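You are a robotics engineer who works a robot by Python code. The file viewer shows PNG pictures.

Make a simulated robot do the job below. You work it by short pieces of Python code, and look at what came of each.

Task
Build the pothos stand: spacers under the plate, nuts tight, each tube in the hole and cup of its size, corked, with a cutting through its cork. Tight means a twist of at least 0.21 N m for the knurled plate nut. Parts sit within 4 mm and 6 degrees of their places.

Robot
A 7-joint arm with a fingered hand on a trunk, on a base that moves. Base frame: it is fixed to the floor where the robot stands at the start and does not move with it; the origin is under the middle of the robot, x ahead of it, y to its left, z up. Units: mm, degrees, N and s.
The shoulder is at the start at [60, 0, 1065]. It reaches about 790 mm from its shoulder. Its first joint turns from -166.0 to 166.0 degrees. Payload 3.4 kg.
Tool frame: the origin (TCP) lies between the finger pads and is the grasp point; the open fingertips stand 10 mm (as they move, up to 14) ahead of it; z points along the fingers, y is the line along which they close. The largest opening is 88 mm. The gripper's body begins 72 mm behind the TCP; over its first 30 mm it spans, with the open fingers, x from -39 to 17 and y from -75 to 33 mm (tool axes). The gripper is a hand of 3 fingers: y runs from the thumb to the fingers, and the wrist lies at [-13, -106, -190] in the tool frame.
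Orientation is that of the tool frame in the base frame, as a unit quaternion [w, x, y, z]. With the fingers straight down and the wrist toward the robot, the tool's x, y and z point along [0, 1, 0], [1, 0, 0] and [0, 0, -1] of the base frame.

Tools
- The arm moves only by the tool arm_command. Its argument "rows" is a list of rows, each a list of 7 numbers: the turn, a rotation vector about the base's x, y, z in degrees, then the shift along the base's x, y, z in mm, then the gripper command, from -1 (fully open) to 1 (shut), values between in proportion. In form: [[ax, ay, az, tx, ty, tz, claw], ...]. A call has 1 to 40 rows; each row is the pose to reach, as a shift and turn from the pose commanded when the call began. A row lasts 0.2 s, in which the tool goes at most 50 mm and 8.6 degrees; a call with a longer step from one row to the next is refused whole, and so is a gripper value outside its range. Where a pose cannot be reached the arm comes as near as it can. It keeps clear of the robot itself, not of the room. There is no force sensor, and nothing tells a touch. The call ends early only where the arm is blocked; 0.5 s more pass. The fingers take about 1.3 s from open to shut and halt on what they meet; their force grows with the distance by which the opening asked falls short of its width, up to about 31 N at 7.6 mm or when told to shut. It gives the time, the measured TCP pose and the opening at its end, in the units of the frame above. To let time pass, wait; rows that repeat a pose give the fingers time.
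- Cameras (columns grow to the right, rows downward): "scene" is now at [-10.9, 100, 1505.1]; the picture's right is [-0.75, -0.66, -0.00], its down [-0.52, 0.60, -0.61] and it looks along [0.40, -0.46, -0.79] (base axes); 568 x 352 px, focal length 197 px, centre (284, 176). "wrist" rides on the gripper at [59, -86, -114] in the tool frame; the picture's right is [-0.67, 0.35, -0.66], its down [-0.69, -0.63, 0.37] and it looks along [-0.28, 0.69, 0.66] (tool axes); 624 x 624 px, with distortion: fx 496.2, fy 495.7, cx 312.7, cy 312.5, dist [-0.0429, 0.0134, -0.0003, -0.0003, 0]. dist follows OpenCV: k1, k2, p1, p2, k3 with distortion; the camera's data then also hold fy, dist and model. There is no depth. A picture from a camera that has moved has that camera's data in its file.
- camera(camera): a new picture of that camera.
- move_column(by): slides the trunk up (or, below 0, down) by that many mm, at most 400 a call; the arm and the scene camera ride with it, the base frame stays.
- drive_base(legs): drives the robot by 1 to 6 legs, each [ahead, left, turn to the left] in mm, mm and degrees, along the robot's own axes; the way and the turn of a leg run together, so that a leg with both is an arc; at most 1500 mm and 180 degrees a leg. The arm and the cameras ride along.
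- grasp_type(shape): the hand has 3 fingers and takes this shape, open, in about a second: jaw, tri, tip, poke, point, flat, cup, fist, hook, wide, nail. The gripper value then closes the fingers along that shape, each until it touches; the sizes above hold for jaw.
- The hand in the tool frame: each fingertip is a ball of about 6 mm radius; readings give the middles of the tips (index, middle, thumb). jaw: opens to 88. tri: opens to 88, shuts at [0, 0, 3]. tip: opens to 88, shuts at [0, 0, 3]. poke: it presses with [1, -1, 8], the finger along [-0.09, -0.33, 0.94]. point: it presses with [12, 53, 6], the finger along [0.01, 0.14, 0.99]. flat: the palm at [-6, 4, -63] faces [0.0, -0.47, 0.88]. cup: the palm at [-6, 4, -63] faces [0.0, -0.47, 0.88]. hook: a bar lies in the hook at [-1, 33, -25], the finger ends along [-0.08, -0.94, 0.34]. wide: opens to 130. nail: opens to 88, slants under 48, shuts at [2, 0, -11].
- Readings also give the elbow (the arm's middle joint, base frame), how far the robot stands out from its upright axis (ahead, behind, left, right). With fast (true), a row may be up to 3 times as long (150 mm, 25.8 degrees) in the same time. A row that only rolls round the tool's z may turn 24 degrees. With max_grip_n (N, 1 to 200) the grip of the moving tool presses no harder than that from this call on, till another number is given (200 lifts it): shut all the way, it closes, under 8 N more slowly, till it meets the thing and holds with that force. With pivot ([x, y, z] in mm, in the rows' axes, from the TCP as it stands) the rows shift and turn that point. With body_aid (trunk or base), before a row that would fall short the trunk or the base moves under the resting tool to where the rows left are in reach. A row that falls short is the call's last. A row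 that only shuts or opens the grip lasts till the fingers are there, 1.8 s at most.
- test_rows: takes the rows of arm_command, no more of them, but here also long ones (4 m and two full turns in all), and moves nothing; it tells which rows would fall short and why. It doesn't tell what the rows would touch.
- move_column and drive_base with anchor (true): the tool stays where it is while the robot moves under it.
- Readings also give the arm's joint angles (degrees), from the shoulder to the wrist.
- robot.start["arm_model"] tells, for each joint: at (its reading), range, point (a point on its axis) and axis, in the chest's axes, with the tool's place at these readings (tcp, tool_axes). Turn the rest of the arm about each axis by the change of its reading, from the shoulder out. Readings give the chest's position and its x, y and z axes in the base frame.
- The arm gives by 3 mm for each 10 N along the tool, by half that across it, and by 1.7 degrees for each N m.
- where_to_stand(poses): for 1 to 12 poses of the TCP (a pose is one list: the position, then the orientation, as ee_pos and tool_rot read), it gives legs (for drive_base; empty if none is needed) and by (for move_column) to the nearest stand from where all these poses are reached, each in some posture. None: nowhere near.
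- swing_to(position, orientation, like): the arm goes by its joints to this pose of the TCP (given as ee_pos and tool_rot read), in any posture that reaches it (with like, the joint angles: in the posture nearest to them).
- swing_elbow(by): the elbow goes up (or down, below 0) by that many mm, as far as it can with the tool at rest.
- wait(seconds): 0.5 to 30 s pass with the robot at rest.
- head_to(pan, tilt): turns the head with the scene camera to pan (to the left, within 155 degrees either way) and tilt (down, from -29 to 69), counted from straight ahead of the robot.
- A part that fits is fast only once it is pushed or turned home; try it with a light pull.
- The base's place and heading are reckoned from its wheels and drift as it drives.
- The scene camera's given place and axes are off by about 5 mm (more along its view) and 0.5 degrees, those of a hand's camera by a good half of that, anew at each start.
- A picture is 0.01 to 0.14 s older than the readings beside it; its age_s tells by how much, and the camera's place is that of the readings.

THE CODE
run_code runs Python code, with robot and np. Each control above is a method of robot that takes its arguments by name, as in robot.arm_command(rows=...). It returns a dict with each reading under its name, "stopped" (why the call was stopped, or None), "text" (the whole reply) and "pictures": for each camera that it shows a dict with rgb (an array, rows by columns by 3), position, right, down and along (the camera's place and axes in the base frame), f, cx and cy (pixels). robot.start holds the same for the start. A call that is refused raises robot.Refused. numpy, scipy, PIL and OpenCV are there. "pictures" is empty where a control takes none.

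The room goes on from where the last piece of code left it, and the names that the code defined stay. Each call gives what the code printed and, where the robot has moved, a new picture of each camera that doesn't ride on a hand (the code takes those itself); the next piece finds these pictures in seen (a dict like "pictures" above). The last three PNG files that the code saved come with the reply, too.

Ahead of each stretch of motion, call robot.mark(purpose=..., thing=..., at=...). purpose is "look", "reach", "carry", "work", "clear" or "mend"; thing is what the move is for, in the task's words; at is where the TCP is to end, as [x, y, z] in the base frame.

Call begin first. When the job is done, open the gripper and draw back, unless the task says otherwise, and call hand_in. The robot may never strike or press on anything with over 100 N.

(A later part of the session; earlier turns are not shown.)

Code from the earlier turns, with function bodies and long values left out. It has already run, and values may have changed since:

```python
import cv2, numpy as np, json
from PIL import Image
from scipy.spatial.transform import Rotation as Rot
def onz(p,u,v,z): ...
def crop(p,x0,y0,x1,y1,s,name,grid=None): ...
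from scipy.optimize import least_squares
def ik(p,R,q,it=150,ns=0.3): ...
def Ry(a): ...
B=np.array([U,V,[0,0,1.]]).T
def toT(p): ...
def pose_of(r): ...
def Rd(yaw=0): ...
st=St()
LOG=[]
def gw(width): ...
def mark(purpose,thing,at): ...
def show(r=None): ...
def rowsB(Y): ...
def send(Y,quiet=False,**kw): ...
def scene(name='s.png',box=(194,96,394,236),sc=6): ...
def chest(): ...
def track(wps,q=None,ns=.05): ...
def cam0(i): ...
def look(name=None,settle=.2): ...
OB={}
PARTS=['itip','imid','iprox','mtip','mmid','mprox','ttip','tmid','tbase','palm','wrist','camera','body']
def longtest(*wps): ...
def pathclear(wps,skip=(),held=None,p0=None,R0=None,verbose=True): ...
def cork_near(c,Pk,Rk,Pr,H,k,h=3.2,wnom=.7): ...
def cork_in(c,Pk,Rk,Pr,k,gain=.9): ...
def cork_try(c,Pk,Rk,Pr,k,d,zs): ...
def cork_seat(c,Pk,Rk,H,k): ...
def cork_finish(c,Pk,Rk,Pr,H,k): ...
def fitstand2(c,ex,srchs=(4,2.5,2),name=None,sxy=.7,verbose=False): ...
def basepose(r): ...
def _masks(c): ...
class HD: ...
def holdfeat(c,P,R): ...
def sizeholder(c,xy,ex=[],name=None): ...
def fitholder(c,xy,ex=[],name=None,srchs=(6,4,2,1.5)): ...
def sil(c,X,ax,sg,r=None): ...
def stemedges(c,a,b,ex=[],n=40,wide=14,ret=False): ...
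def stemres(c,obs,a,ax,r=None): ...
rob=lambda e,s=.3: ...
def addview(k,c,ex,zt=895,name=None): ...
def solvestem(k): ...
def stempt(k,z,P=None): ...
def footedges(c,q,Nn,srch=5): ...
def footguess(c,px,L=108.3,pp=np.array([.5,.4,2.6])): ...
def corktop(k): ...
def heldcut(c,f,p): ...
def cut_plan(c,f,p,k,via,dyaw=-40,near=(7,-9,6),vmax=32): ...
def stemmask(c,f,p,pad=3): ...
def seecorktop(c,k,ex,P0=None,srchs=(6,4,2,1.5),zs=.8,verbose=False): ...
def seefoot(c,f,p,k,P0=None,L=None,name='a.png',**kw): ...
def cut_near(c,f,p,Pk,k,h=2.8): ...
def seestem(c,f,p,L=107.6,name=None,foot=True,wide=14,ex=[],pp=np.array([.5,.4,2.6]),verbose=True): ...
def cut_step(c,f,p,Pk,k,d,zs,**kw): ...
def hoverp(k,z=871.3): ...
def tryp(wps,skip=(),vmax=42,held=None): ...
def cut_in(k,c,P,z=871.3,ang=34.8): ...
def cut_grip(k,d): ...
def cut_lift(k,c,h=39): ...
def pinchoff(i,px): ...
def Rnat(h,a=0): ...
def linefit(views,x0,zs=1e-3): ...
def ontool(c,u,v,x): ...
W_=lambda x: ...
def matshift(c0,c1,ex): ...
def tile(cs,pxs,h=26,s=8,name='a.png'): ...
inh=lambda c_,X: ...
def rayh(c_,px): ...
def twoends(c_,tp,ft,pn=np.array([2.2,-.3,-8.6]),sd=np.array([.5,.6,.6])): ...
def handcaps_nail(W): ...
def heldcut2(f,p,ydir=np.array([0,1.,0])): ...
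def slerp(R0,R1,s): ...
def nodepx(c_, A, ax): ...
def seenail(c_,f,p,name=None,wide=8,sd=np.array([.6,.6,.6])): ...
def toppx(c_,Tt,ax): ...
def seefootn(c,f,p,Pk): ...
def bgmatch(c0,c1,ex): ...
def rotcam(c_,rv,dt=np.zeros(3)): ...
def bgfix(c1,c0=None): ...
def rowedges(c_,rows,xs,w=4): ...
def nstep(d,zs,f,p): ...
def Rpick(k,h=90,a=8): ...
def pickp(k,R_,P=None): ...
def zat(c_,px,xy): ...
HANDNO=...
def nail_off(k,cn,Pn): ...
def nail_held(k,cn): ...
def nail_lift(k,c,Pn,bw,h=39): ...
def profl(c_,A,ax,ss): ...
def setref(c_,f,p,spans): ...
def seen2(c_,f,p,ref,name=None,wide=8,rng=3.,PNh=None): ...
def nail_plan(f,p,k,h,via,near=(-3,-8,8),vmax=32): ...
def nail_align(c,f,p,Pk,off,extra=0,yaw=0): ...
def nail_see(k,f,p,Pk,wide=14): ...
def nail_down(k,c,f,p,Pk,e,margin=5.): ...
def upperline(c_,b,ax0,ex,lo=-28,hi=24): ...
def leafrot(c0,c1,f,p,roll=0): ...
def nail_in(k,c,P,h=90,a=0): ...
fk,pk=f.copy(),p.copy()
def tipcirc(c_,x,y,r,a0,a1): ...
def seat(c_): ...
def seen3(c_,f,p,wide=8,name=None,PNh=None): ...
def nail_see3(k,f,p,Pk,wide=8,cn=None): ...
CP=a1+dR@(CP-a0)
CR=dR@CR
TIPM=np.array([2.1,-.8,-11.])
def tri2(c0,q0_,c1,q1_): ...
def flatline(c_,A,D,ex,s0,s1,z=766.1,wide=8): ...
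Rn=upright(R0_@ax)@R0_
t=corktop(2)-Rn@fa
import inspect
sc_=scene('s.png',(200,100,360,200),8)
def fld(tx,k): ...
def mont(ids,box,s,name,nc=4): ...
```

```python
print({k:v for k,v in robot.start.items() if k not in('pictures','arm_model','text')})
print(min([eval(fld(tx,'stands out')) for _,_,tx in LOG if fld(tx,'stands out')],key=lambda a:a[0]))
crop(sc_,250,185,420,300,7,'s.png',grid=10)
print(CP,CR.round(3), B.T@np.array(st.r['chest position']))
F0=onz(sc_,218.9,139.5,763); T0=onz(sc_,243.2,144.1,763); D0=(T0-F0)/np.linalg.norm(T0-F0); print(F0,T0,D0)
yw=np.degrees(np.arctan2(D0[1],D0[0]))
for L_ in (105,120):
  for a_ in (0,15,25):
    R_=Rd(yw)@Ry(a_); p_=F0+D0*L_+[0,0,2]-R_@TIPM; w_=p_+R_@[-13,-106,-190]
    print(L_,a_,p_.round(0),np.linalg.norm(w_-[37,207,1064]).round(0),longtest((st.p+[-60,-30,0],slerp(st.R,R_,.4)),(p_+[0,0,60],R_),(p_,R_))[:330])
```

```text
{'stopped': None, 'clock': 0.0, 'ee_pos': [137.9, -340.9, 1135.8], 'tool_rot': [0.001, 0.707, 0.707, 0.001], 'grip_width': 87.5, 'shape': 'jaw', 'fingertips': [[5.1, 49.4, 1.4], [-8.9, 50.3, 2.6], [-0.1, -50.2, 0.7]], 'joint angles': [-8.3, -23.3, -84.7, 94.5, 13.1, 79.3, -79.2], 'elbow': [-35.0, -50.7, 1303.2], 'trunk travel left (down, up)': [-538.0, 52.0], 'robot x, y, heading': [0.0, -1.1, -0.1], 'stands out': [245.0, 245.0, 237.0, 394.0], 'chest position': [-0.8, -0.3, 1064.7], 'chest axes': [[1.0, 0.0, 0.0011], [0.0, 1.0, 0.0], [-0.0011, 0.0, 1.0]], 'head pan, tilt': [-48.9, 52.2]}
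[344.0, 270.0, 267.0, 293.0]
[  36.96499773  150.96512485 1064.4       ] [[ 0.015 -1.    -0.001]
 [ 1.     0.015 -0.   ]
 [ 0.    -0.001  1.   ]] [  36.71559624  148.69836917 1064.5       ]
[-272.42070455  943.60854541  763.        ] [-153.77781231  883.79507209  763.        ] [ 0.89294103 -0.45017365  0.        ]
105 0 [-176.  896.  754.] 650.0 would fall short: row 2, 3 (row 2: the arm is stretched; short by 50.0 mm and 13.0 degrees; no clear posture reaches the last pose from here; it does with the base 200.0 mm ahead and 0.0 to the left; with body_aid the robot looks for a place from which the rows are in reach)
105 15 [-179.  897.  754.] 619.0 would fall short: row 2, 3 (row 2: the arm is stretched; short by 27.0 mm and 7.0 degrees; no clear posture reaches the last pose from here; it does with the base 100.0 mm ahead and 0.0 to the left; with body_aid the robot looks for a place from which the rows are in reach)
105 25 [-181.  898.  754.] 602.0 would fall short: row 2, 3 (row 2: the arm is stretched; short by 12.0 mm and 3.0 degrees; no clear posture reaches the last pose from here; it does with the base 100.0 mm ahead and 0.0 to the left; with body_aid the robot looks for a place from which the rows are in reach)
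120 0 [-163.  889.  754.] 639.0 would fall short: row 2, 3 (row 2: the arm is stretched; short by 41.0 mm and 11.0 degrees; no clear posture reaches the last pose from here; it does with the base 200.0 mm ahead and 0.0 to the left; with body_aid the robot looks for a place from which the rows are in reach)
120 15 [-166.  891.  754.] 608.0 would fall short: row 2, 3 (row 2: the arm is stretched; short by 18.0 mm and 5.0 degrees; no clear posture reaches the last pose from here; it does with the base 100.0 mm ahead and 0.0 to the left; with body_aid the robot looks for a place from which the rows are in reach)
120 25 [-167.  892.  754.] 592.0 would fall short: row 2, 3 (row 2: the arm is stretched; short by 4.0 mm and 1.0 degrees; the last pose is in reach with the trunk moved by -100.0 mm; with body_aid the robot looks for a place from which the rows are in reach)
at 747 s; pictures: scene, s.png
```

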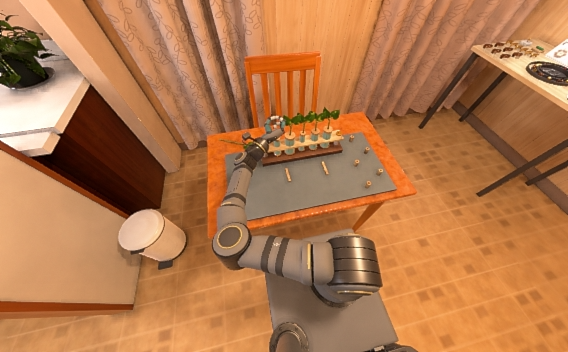

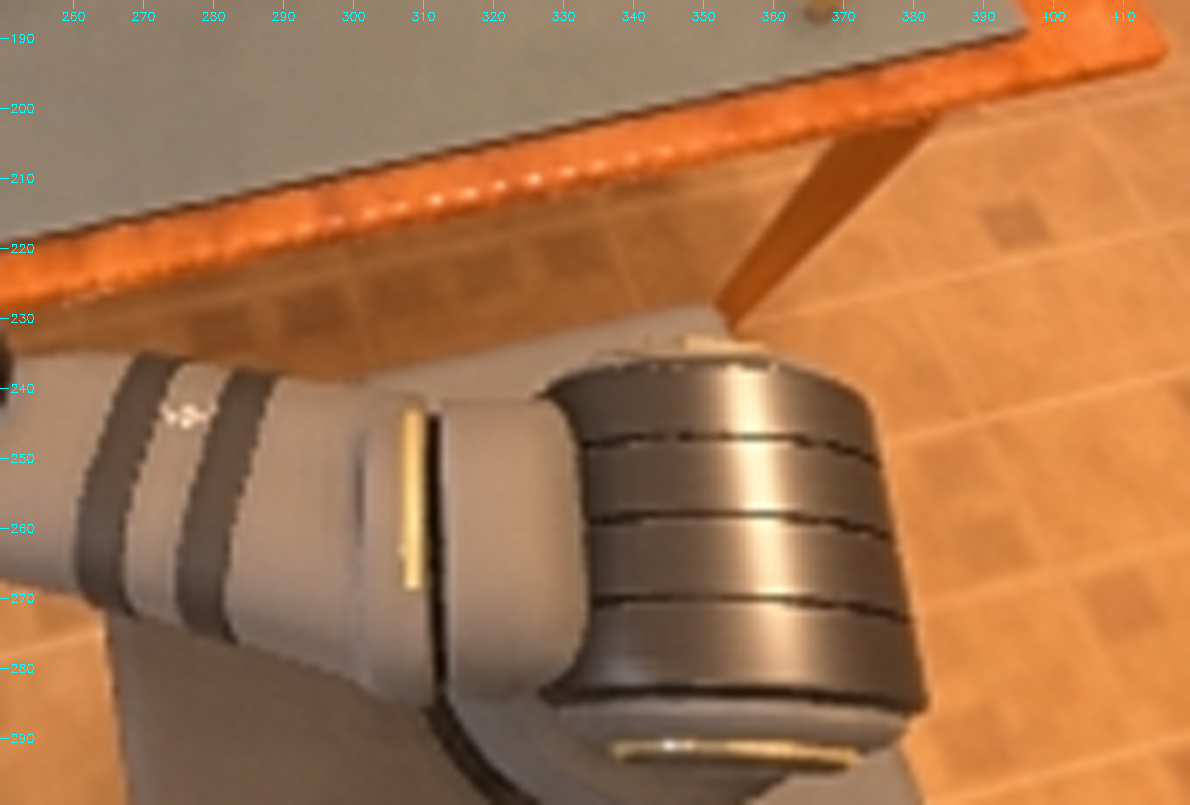

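```python
for z in (0,100,200,250,300): print(z,onz(sc_,351.5,228.5,z).round(0),onz(sc_,353,231.5,z).round(0),onz(sc_,264.5,272,z).round(0))
# leg top
for z in (600,650,700): print(z,onz(sc_,368,204,z).round(0),onz(sc_,383,201,z).round(0))
CP_old=CP.copy()
def seqtrack(p0,R0,q,wps,cp,ns=.05,pr=True):
    global CP
    sv=(st.p,st.R,CP); st.p,st.R=np.array(p0,float),R0; CP=cp
    try: T_=track(wps,np.array(q,float),ns)
    finally: st.p,st.R,CP=sv
    if pr: print(' n',len(T_),'end',T_[-1].round(0),'maxstep',np.abs(np.diff(np.vstack([q,T_[:,:7]]),axis=0)).max(0).round(0),'min|j6|',np.abs(T_[:,5]).min().round(0),'err',T_[:,7].max().round(1))
    return T_[-1,:7]
cp2=CP+[0,100,0]
R1=Rd(yw)@Ry(15); p1=F0+D0*105+[0,0,2]-R1@TIPM
q=np.array(st.r['joint angles'])
qa=seqtrack(st.p,st.R,q,[(st.p+[-70,-20,0],slerp(st.R,R1,.25)),(p1+[0,-100,90],R1)],CP)
print('after drive'); qb=seqtrack(p1+[0,0,90],R1,qa,[(p1,R1)],cp2)
for ph in (60,75,90):
    print('phi',ph); p2=np.array([-190,650,757.]); R2=Rd(ph)@Ry(15)
    qc=seqtrack(p1,R1,qb,[(p1+[0,-10,12],R1),(p2+[0,10,10],R2),(p2,R2)],cp2)
    R3=Rd(ph-180)@Ry(0); qd=seqtrack(p2,R2,qc,[(p2+[0,0,20],Rd(ph-30)),(p2+[0,0,25],Rd(ph-90)),(p2+[0,0,20],Rd(ph-150)),(p2,R3)],cp2)
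    qe=seqtrack(p2,R3,qd,[(p2+[0,0,40],R3),(np.array([-120,720,960.]),slerp(R3,Rn,.6)),(t,Rn)],cp2)
    qf=seqtrack(t,Rn,qe,[(t+[0,0,-80],Rn)],cp2)
```

```text
0 [523. 554.   0.] [524. 529.   0.] [-189.  400.    0.]
100 [481. 528. 100.] [482. 505. 100.] [-184.  384.  100.]
200 [439. 501. 200.] [440. 480. 200.] [-178.  368.  200.]
250 [418. 488. 250.] [419. 468. 250.] [-175.  360.  250.]
300 [397. 475. 300.] [398. 456. 300.] [-173.  353.  300.]
600 [403. 496. 600.] [485. 495. 600.]
650 [375. 478. 650.] [452. 476. 650.]
700 [347. 459. 700.] [420. 458. 700.]
 n 16 end [-60.  78. -67.  69.  67.  34.  29.   0.] maxstep [ 7.  5.  3. 10.  9.  6.  3.] min|j6| 3.0 err 0.0
after drive
 n 4 end [-55.  88. -60.  62.  67.  26.  33.   0.] maxstep [2. 4. 2. 3. 1. 3. 2.] min|j6| 26.0 err 0.0
phi 60
 n 14 end [ 25.  63.  47. 113. -11.   7. -47.   0.] maxstep [25. 14. 36. 14. 20. 20. 27.] min|j6| 1.0 err 0.0
 n 25 end [-21.  72.  34.  67. 138. -89.   1.   0.] maxstep [10.  8.  6.  5. 12.  9.  5.] min|j6| 2.0 err 0.0
 n 16 end [-33.  46.  -2. 112.  79. -96.  80.   0.] maxstep [2. 7. 6. 5. 5. 3. 8.] min|j6| 92.0 err 0.0
 n 3 end [-37.  62.  -6. 103.  83. -94.  88.   0.] maxstep [1. 9. 1. 5. 2. 1. 4.] min|j6| 94.0 err 0.0
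phi 75
 n 16 end [ 24.  67.  48. 104. -11.  22. -60.   0.] maxstep [25. 14. 35. 14. 21. 19. 29.] min|j6| 1.0 err 0.0
 n 25 end [-24.  69.  32.  73. 133. -86.  -8.   0.] maxstep [ 7.  7.  5.  7. 11. 11.  5.] min|j6| 4.0 err 0.0
 n 16 end [-35.  46.  -3. 112.  79. -95.  80.   0.] maxstep [2. 7. 6. 5. 5. 3. 8.] min|j6| 88.0 err 0.0
 n 3 end [-38.  63.  -6. 103.  83. -94.  88.   0.] maxstep [1. 9. 1. 5. 2. 1. 4.] min|j6| 94.0 err 0.0
phi 90
 n 18 end [ 21.  70.  49.  95. -12.  36. -70.   0.] maxstep [25. 14. 35. 13. 21. 19. 30.] min|j6| 2.0 err 0.0
 n 25 end [-25.  65.  31.  81. 127. -81. -15.   0.] maxstep [ 5.  6.  4.  8. 10. 11.  5.] min|j6| 1.0 err 0.0
 n 16 end [-35.  46.  -3. 112.  79. -95.  80.   0.] maxstep [2. 7. 5. 5. 4. 3. 8.] min|j6| 83.0 err 0.0
 n 3 end [-38.  63.  -7. 103.  83. -94.  88.   0.] maxstep [1. 9. 1. 5. 2. 1. 4.] min|j6| 94.0 err 0.0
at 747 s; pictures: none, as the robot has not moved
```

```python
import types
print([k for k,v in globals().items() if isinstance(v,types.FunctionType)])
for z in (600,650,700,750): print(z,[onz(sc_,*px,z).round(0)[:2].tolist() for px in ((264.5,272),(270.5,322),(351.5,228.5),(303,239),(379,291),(397,340))])
print('bin',[onz(sc_,*px,z).round(0).tolist() for px,z in (((186,240),0),((172,262),0),((163,228),300))])
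cp2=CP+CR@[25,170,0]; print(cp2)
R1=Rd(yw)@Ry(8); p1=F0+D0*110+[0,0,2]-R1@TIPM; print(p1,np.linalg.norm(p1+R1@[-13,-106,-190]-cp2-CR@[61,0,0]))
pa=st.p+cp2-CP
print(pathclear([(pa,st.R)]))
qb=seqtrack(pa,st.R,q,[(p1+[0,-40,110],slerp(st.R,R1,.8)),(p1+[0,0,40],R1),(p1,R1)],cp2)
for ph,p2 in ((45,[-195,650,757.]),(60,[-195,650,757.]),(75,[-195,650,757.])):
    print('phi',ph); p2=np.array(p2); R2=Rd(ph)@Ry(8)
    qc=seqtrack(p1,R1,qb,[(p1+[0,-10,12],R1),(p2+[0,10,10],R2),(p2,R2)],cp2)
    R3=Rd(ph-180)@Ry(0); qd=seqtrack(p2,R2,qc,[(p2+[0,0,20],Rd(ph-30)),(p2+[0,0,25],Rd(ph-90)),(p2+[0,0,20],Rd(ph-150)),(p2,R3)],cp2)
    qe=seqtrack(p2,R3,qd,[(p2+[0,0,40],R3),(np.array([-120,720,960.]),slerp(R3,Rn,.6)),(t,Rn)],cp2)
    qf=seqtrack(t,Rn,qe,[(t+[0,0,-80],Rn)],cp2)
```

```text
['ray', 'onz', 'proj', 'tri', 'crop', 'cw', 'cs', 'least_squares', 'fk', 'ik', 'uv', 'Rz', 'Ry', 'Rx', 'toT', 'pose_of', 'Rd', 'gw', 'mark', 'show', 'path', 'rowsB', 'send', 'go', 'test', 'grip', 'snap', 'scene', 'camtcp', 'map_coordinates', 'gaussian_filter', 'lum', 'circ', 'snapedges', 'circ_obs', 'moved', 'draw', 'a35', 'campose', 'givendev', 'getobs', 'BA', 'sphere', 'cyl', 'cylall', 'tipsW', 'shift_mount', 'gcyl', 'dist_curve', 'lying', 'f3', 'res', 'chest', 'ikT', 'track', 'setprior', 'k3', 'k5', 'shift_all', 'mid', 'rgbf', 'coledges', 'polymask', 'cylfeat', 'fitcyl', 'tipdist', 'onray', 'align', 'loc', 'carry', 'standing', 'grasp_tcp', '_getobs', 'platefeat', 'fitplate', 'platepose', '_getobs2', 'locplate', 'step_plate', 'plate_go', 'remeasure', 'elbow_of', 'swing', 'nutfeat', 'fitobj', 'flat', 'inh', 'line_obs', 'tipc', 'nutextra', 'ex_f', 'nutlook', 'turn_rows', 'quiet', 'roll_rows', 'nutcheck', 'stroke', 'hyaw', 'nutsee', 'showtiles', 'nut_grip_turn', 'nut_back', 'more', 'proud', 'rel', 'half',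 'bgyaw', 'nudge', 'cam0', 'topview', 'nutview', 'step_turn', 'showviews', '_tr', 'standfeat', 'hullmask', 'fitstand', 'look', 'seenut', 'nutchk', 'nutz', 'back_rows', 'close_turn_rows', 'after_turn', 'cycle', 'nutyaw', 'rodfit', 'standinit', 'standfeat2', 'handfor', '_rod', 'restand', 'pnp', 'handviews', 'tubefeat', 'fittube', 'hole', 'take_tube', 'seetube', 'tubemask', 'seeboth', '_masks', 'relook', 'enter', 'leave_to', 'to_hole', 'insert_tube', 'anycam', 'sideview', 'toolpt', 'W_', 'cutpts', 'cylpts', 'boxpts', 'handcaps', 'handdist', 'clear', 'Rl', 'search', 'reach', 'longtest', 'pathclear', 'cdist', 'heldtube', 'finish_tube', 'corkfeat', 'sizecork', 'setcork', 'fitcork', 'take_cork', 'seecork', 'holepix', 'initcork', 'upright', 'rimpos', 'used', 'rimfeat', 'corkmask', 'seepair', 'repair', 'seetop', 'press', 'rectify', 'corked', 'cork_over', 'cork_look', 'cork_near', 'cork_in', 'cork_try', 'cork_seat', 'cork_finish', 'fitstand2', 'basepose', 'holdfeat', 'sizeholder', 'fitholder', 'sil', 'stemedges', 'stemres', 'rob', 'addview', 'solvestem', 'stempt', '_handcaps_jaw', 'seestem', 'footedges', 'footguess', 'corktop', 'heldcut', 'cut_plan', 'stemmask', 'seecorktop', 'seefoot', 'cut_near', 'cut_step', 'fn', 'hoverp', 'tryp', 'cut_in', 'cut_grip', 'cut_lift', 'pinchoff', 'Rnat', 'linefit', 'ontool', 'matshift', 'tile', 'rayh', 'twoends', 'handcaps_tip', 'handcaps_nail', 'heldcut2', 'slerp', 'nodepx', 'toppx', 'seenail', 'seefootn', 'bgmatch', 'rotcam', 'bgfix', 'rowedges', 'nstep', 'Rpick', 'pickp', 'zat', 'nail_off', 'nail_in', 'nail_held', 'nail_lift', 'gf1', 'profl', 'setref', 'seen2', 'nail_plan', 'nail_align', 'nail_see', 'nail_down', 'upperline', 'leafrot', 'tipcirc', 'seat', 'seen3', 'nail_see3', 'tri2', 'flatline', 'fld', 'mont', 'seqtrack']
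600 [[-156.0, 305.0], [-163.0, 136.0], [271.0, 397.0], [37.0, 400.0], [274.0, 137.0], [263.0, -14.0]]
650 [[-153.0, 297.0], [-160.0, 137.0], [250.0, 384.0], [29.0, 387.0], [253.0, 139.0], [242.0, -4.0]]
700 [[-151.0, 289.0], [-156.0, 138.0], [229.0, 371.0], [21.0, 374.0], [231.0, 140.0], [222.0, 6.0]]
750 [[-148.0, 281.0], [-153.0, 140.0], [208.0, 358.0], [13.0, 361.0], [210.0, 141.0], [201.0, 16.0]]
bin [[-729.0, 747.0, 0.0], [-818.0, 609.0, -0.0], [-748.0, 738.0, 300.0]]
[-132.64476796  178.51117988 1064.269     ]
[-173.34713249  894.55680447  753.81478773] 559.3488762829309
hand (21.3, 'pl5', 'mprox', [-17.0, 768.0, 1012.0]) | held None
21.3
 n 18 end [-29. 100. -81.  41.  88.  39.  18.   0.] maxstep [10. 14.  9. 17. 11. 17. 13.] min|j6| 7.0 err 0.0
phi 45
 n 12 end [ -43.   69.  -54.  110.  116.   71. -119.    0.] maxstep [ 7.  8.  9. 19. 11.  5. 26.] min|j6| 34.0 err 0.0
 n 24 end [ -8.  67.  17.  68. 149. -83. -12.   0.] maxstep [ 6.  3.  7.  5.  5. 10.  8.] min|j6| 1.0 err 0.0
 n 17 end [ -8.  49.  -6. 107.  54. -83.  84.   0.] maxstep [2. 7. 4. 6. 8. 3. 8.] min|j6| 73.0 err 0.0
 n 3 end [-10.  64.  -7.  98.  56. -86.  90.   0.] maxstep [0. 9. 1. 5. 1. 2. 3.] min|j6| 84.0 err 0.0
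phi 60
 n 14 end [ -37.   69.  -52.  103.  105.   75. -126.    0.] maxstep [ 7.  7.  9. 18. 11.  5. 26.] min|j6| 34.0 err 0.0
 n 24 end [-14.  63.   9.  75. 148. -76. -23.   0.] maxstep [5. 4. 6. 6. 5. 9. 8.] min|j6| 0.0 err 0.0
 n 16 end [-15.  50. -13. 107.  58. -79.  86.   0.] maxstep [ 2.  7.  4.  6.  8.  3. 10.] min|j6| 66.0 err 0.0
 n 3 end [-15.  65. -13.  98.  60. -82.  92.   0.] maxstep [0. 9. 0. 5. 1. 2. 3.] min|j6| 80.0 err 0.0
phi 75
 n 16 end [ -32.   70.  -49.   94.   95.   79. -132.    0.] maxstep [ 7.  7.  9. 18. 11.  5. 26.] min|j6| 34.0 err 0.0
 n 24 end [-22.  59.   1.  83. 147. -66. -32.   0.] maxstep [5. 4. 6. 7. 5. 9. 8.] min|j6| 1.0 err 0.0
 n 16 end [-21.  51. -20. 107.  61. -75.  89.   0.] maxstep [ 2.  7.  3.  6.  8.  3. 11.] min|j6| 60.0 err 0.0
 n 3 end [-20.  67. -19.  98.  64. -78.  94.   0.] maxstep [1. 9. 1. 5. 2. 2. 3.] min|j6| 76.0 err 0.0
at 747 s; pictures: none, as the robot has not moved
```

```python
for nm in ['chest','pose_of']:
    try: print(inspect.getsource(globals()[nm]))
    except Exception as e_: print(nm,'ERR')
p_before,R_before=pose_of(st.r); dcmd=st.p-p_before
mark('mend','fallen cutting: step the base to reach it',st.p+CR@[30,170,0])
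r=robot.drive_base(legs=[[30,170,0]]); print(r['text'][:900])
st.r=r; pm,Rm=pose_of(r); print(pm.round(1),dcmd.round(1))
sc_=scene('s.png',(220,90,400,210),7)
```

```text
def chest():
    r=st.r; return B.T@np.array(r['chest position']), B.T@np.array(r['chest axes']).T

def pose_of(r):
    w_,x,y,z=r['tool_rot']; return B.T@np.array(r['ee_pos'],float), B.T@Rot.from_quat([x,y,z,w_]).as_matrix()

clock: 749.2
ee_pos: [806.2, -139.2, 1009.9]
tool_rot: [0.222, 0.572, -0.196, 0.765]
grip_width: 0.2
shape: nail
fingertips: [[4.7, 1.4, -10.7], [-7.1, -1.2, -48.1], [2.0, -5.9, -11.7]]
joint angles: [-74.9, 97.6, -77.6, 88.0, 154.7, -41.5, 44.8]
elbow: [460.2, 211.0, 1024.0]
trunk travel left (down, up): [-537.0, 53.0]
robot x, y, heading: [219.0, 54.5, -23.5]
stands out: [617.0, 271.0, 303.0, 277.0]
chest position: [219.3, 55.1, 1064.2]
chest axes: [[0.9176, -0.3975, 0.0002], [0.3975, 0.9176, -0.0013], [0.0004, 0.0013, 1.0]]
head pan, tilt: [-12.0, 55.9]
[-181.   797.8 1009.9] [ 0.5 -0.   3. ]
at 749 s; pictures: scene, s.png
```

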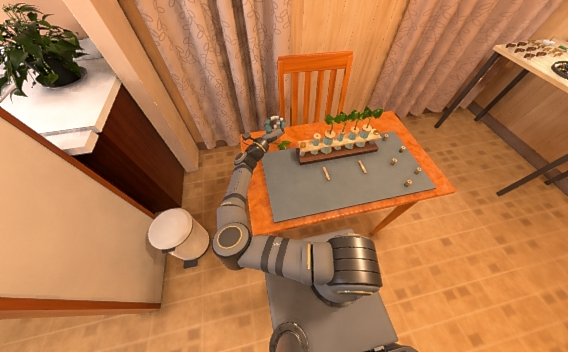

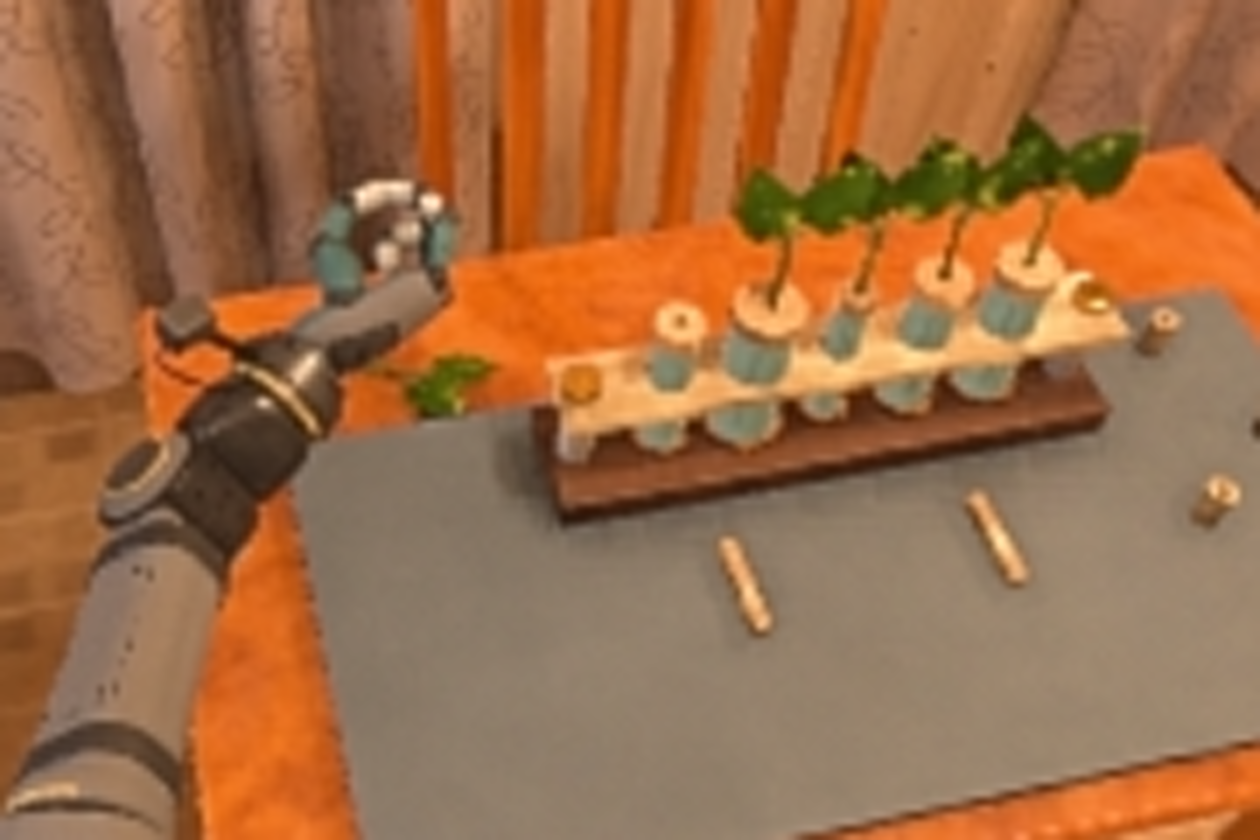

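```python
CP,CR=chest(); st.p=pm+dcmd; st.R=Rot.from_rotvec(np.radians([-.1,-.15,.22])).as_matrix()@Rm
print('stem top',onz(sc_,278.1,143.8,763).round(0),'stem',onz(sc_,272,142.5,763).round(0),'leaf tips',onz(sc_,290.3,142,763).round(0),onz(sc_,285,149,763).round(0),'cork2',onz(sc_,220+680/7-.5,90+321/7-.5,896.2).round(1),corktop(2).round(1))
R1=Rd(yw)@Ry(8); p1=F0+D0*110+[0,0,2]-R1@TIPM
wps=[(p1+[0,-45,150],slerp(st.R,R1,.68),gw(17)),(p1+[0,-3,38],R1,gw(17))]
Y=tryp(wps); print(longtest(*wps,(p1+[0,0,-3],R1)))
```

```text
stem top [-152.  880.  763.] stem [-181.  896.  763.] leaf tips [-89. 878. 763.] [-126.  838.  763.] cork2 [ -3.4 767.9 896.2] [ -8.  764.7 895.7]
hand (41.0, 'mat', 'mprox', [-173.0, 892.0, 792.0]) | held None
16 every row is in reach fingertips at the last pose, as now bent (base frame): [[894.0, -183.0, 799.0], [879.0, -190.0, 834.0], [887.0, -178.0, 799.0]]
 q [-34.  97. -84.  50.  93.  43.  11.   0.] elbow max 108.0
every row is in reach
at 749 s; pictures: scene
```

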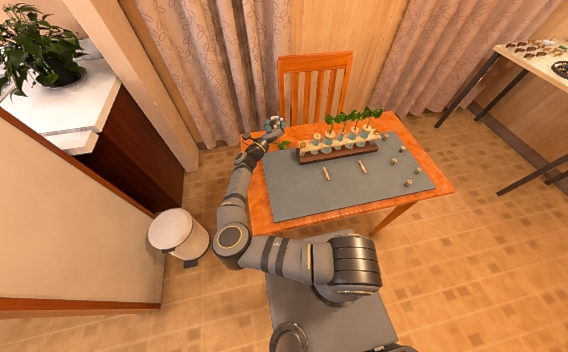

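```python
mark('mend','fallen cutting',p1)
r=send(Y); print(fld(r['text'],'fingertips'),fld(r['text'],'elbow'))
c=look('w.png')
```

```text
t 753.5 p [-174.5  891.1  787.4] dp [-1.1 -0.4 -4.4] dR [ 0.29 -0.39 -0.12] w 17.5 q [-34. 102. -92.  50. 101.  46.  12.] stop None
[[2.3, 13.6, -10.8], [-6.6, -3.2, -39.6], [2.1, -15.5, -12.2]] [531.2, 44.0, 1008.6]
at 754 s; pictures: scene, w.png
```

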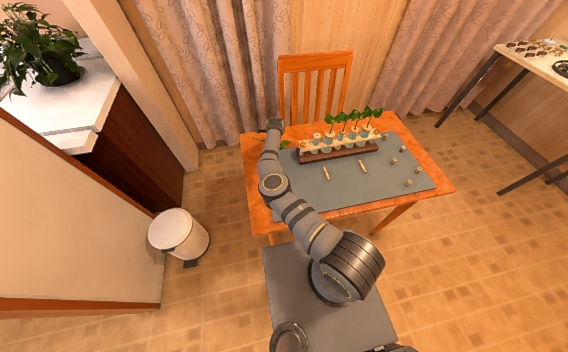

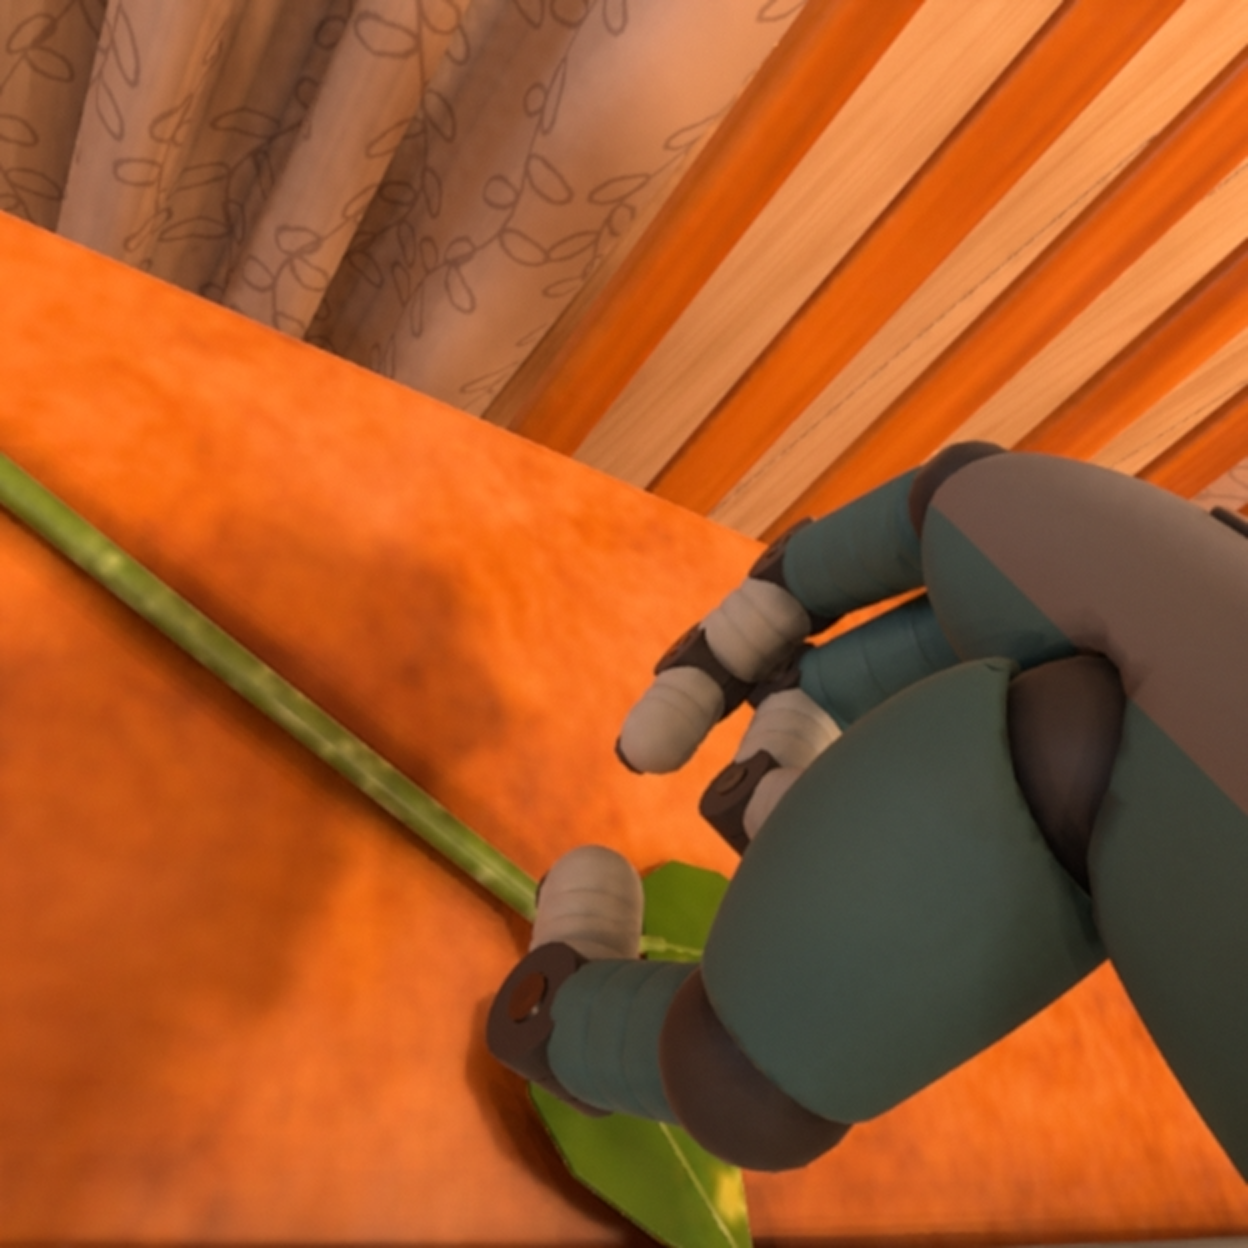

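```python
st.p=st.p-dcmd
cH1=c
def stemfree(cs_,A,D,ex,s0,s1,wide=8,r=2.8):
    n_=np.array([-D[1],D[0],0]); obs=[stemedges(c_,A+D*s0,A+D*s1,ex,n=80,wide=wide) for c_ in cs_]
    def un(x): d=D+n_*x[1]; d=d/np.linalg.norm(d); return A+D*s1+n_*x[0]+[0,0,x[2]],d
    so=least_squares(lambda x:np.concatenate([rob(stemres(c_,o_,*un(x),r)) for c_,o_ in zip(cs_,obs)]),[0,0,0.]); a,d=un(so.x); print('line',a.round(2),np.degrees(np.arctan2(d[1],d[0])).round(2),[[len(o[1]) for o in o_] for o_ in obs]); return a-d*s1,d
a_=onz(c,2,242,763.1); b_=onz(c,262,448,763.1); print(a_,b_); D1=(b_-a_)/np.linalg.norm(b_-a_); A1=b_-D1*((b_-F0)@D1); print(A1,F0,np.degrees(np.arctan2(D1[1],D1[0])))
A1,D1,off=flatline(c,A1,D1,HANDNO,15,105)
stemfree([c],A1,D1,HANDNO,15,105,wide=2)
print('mat edge',onz(c,420,621,763.3).round(1),onz(c,600,617,763.3).round(1),onz(c,600,614,760.3).round(1))
```

```text
[-259.52598725  937.90971181  763.1       ] [-169.68595485  890.19824352  763.1       ]
[-271.94466723  944.50491708  763.1       ] [-272.42070455  943.60854541  763.        ] -27.971491387461835
stem-tipmid [  0.63   1.18 -36.07] lateral 1.2 L 111.4 [71, 79]
line [-180.49  892.86  768.52] -28.13 [[71, 80]]
mat edge [-106.9  839.4  763.3] [  7.8 837.5 763.3] [ 13.9 838.7 760.3]
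at 754 s; pictures: none, as the robot has not moved
```

```python
d=off+[0,0,11]
Y=np.array([[0,0,-1.0*w,*(d*w),gw(17)] for w in (.45,.85,1)]); r=send(Y); c=look('w.png'); cH2=c
A1,D1,off=flatline(c,A1,D1,HANDNO,35,105)
A2,D2=stemfree([cH1,cH2],A1,D1,HANDNO,35,105,wide=8)
tm=c['t']+c['Rt']@TIPM; print('tips',tm.round(1),'off',(A2+D2*((tm-A2)@D2)-tm).round(2))
```

```text
t 754.5 p [-175.1  894.1  762.3] dp [-1.8  1.3 -1.4] dR [ 0.15 -0.27 -0.09] w 17.5 q [-32. 104. -92.  45.  98.  44.  17.] stop None
stem-tipmid [ -0.4   -0.76 -11.16] lateral -0.9 L 110.0 [71, 80]
line [-177.67  898.16  757.78] -28.05 [[74, 80], [69, 80]]
tips [-174.6  893.3  774.3] off [  1.33   2.49 -16.48]
at 755 s; pictures: scene, w.png
```

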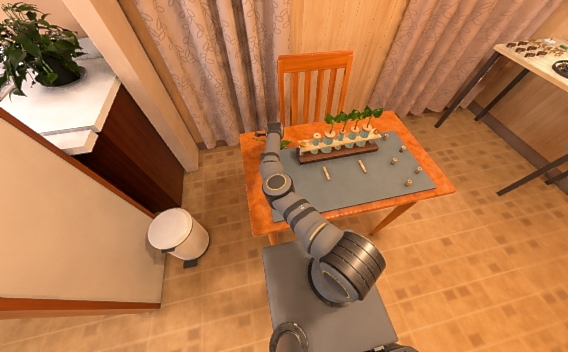

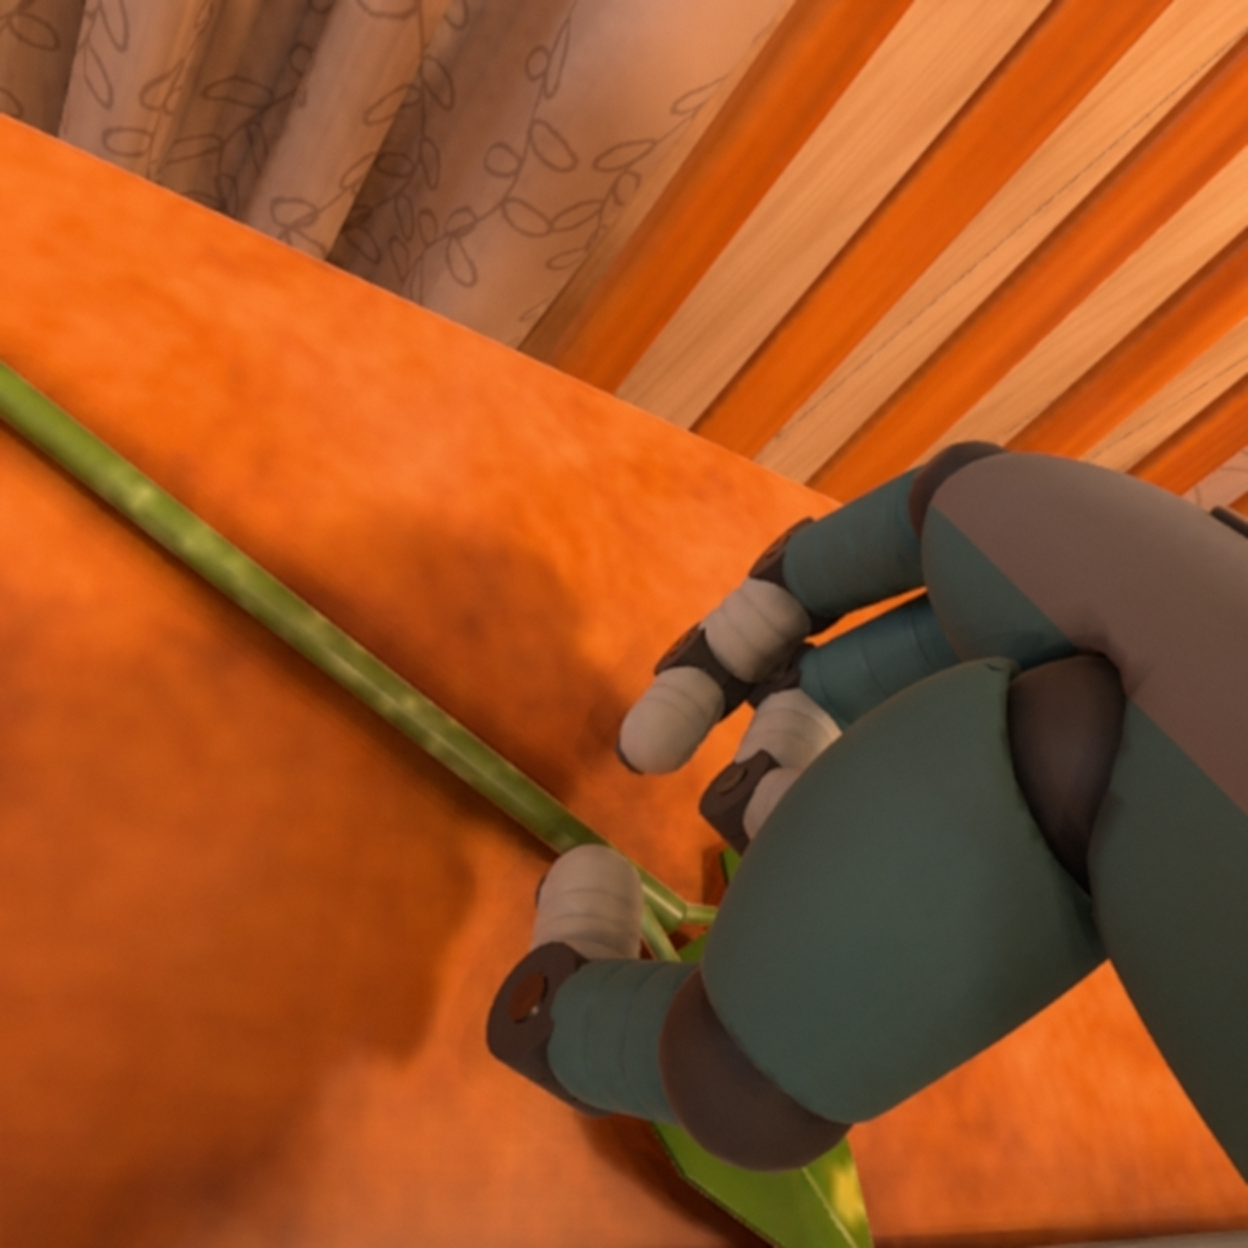

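```python
tp_=onz(c,341,457,763.1); print('top node',(tp_-A1)@D1, 'from tips',(tp_-tm)@D1)
c295=cam0(295); 
def tips2(c_): return tipcirc(c_,296,448,26,190,350).round(2),tipcirc(c_,326,369,18.5,20,200).round(2)
print(tips2(cH1),tips2(cH2))
d=np.array([-.1,-.3,-8.8])
Y=np.array([[0,0,0,*(d*w),gw(17)] for w in (.6,1)]); r=send(Y); c=look('w.png'); cH3=c
print(tips2(cH3),fld(r['text'],'fingertips'))
A1,D1,off=flatline(c,A1,D1,HANDNO,40,105)
A2,D2=stemfree([cH1,cH2,cH3],A1,D1,HANDNO,40,105,wide=8)
```

```text
top node 129.6210413188049 from tips 19.6436161147786
(array([295.82, 448.49]), array([325.11, 369.39])) (array([296.31, 448.07]), array([328.44, 368.56]))
t 755.4 p [-172.7  891.9  754. ] dp [ 0.6 -0.6 -0.9] dR [ 0.3  -0.44 -0.1 ] w 17.5 q [-32. 104. -91.  45.  98.  43.  17.] stop None
(array([296.07, 448.1 ]), array([328.53, 368.48])) [[2.3, 13.6, -10.8], [-6.6, -3.2, -39.6], [2.1, -15.5, -12.2]]
stem-tipmid [-0.33 -0.62 -2.06] lateral -0.71 L 111.4 [63, 80]
line [-177.45  898.61  756.91] -28.0 [[72, 80], [67, 80], [63, 80]]
at 755 s; pictures: scene, w.png
```

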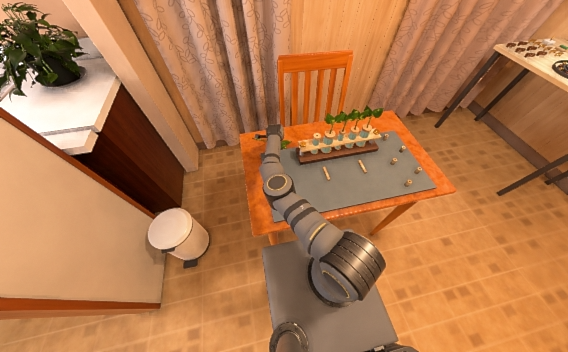

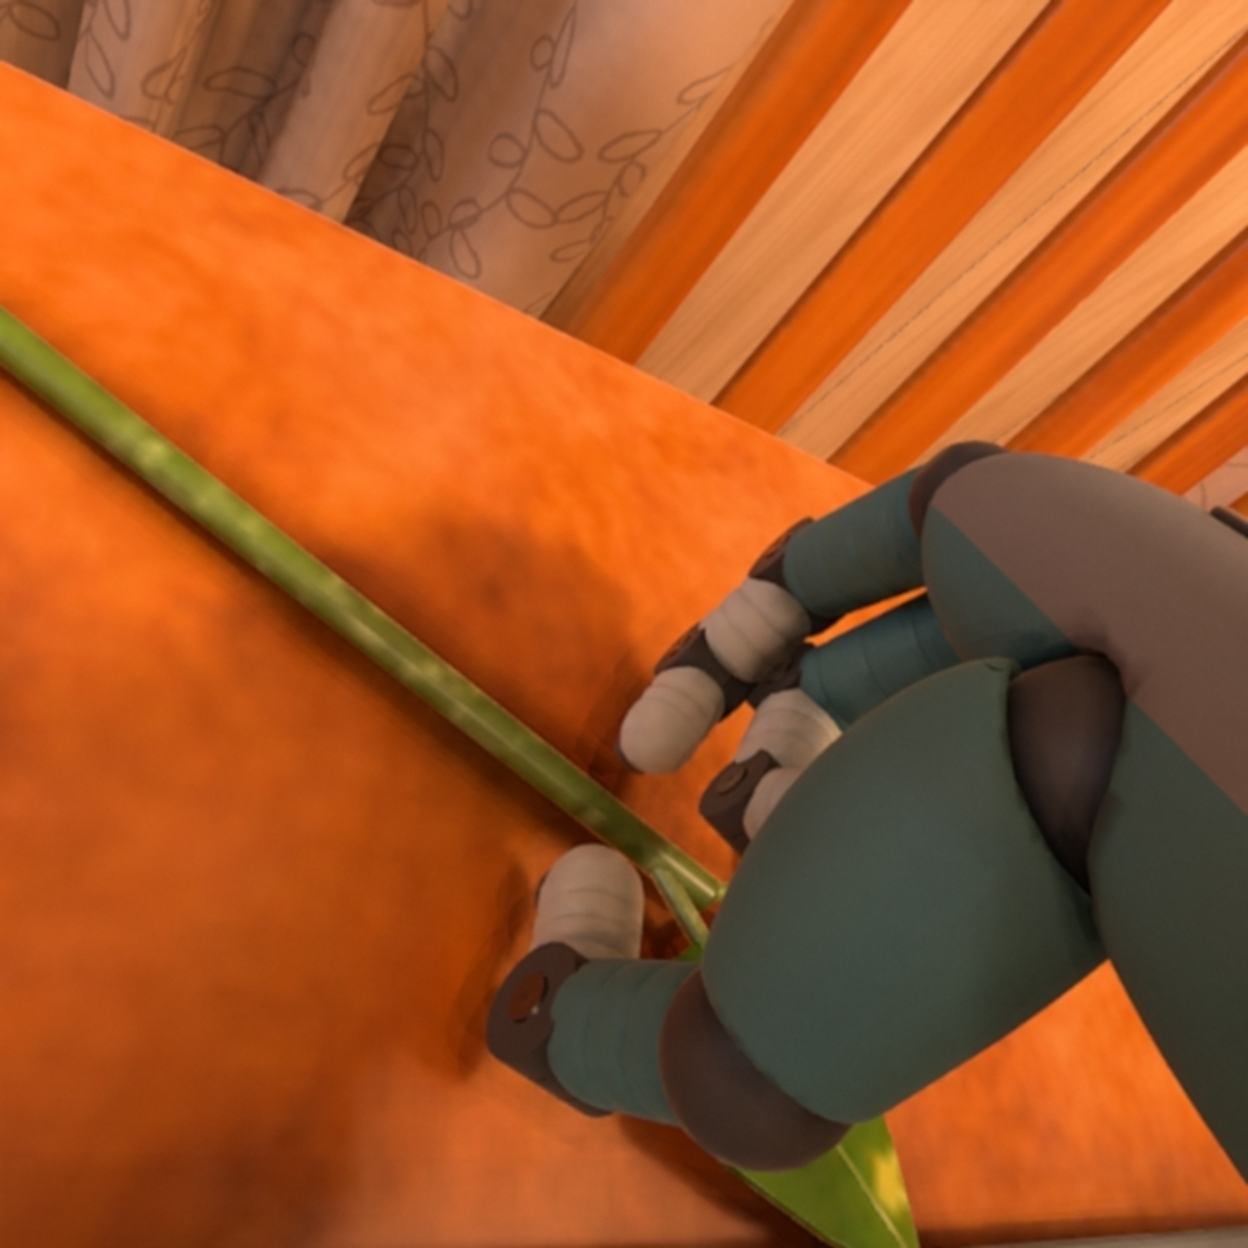

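```python
yh=st.R[:,1]; d=-D1*3+yh*1.2+[0,0,-3.2]
Y=np.array([[0,0,0,*(d*w),gw(17)] for w in (1,)]); r=send(Y); c=look('w.png'); cH4=c
print(tips2(cH4),fld(r['text'],'fingertips'))
A1,D1,off=flatline(c,A1,D1,HANDNO,40,105)
A2,D2=stemfree([cH1,cH2,cH3,cH4],A1,D1,HANDNO,40,105,wide=8)
mont([cH3['i'],cH4['i'],293,294],(230,320,390,500),3,'m.png')
```

```text
t 755.9 p [-175.9  895.3  751.1] dp [-0.5  0.4 -0.6] dR [ 0.14 -0.27 -0.2 ] w 17.5 q [-31. 105. -92.  42.  97.  42.  19.] stop None
(array([295.72, 448.25]), array([328.35, 368.51])) [[2.3, 13.6, -10.8], [-6.6, -3.2, -39.6], [2.1, -15.5, -12.2]]
stem-tipmid [-0.74 -1.41  0.2 ] lateral -1.59 L 107.7 [67, 80]
line [-177.65  898.23  757.6 ] -27.98 [[72, 80], [72, 80], [62, 80], [64, 80]]
at 756 s; pictures: scene, w.png, m.png
```

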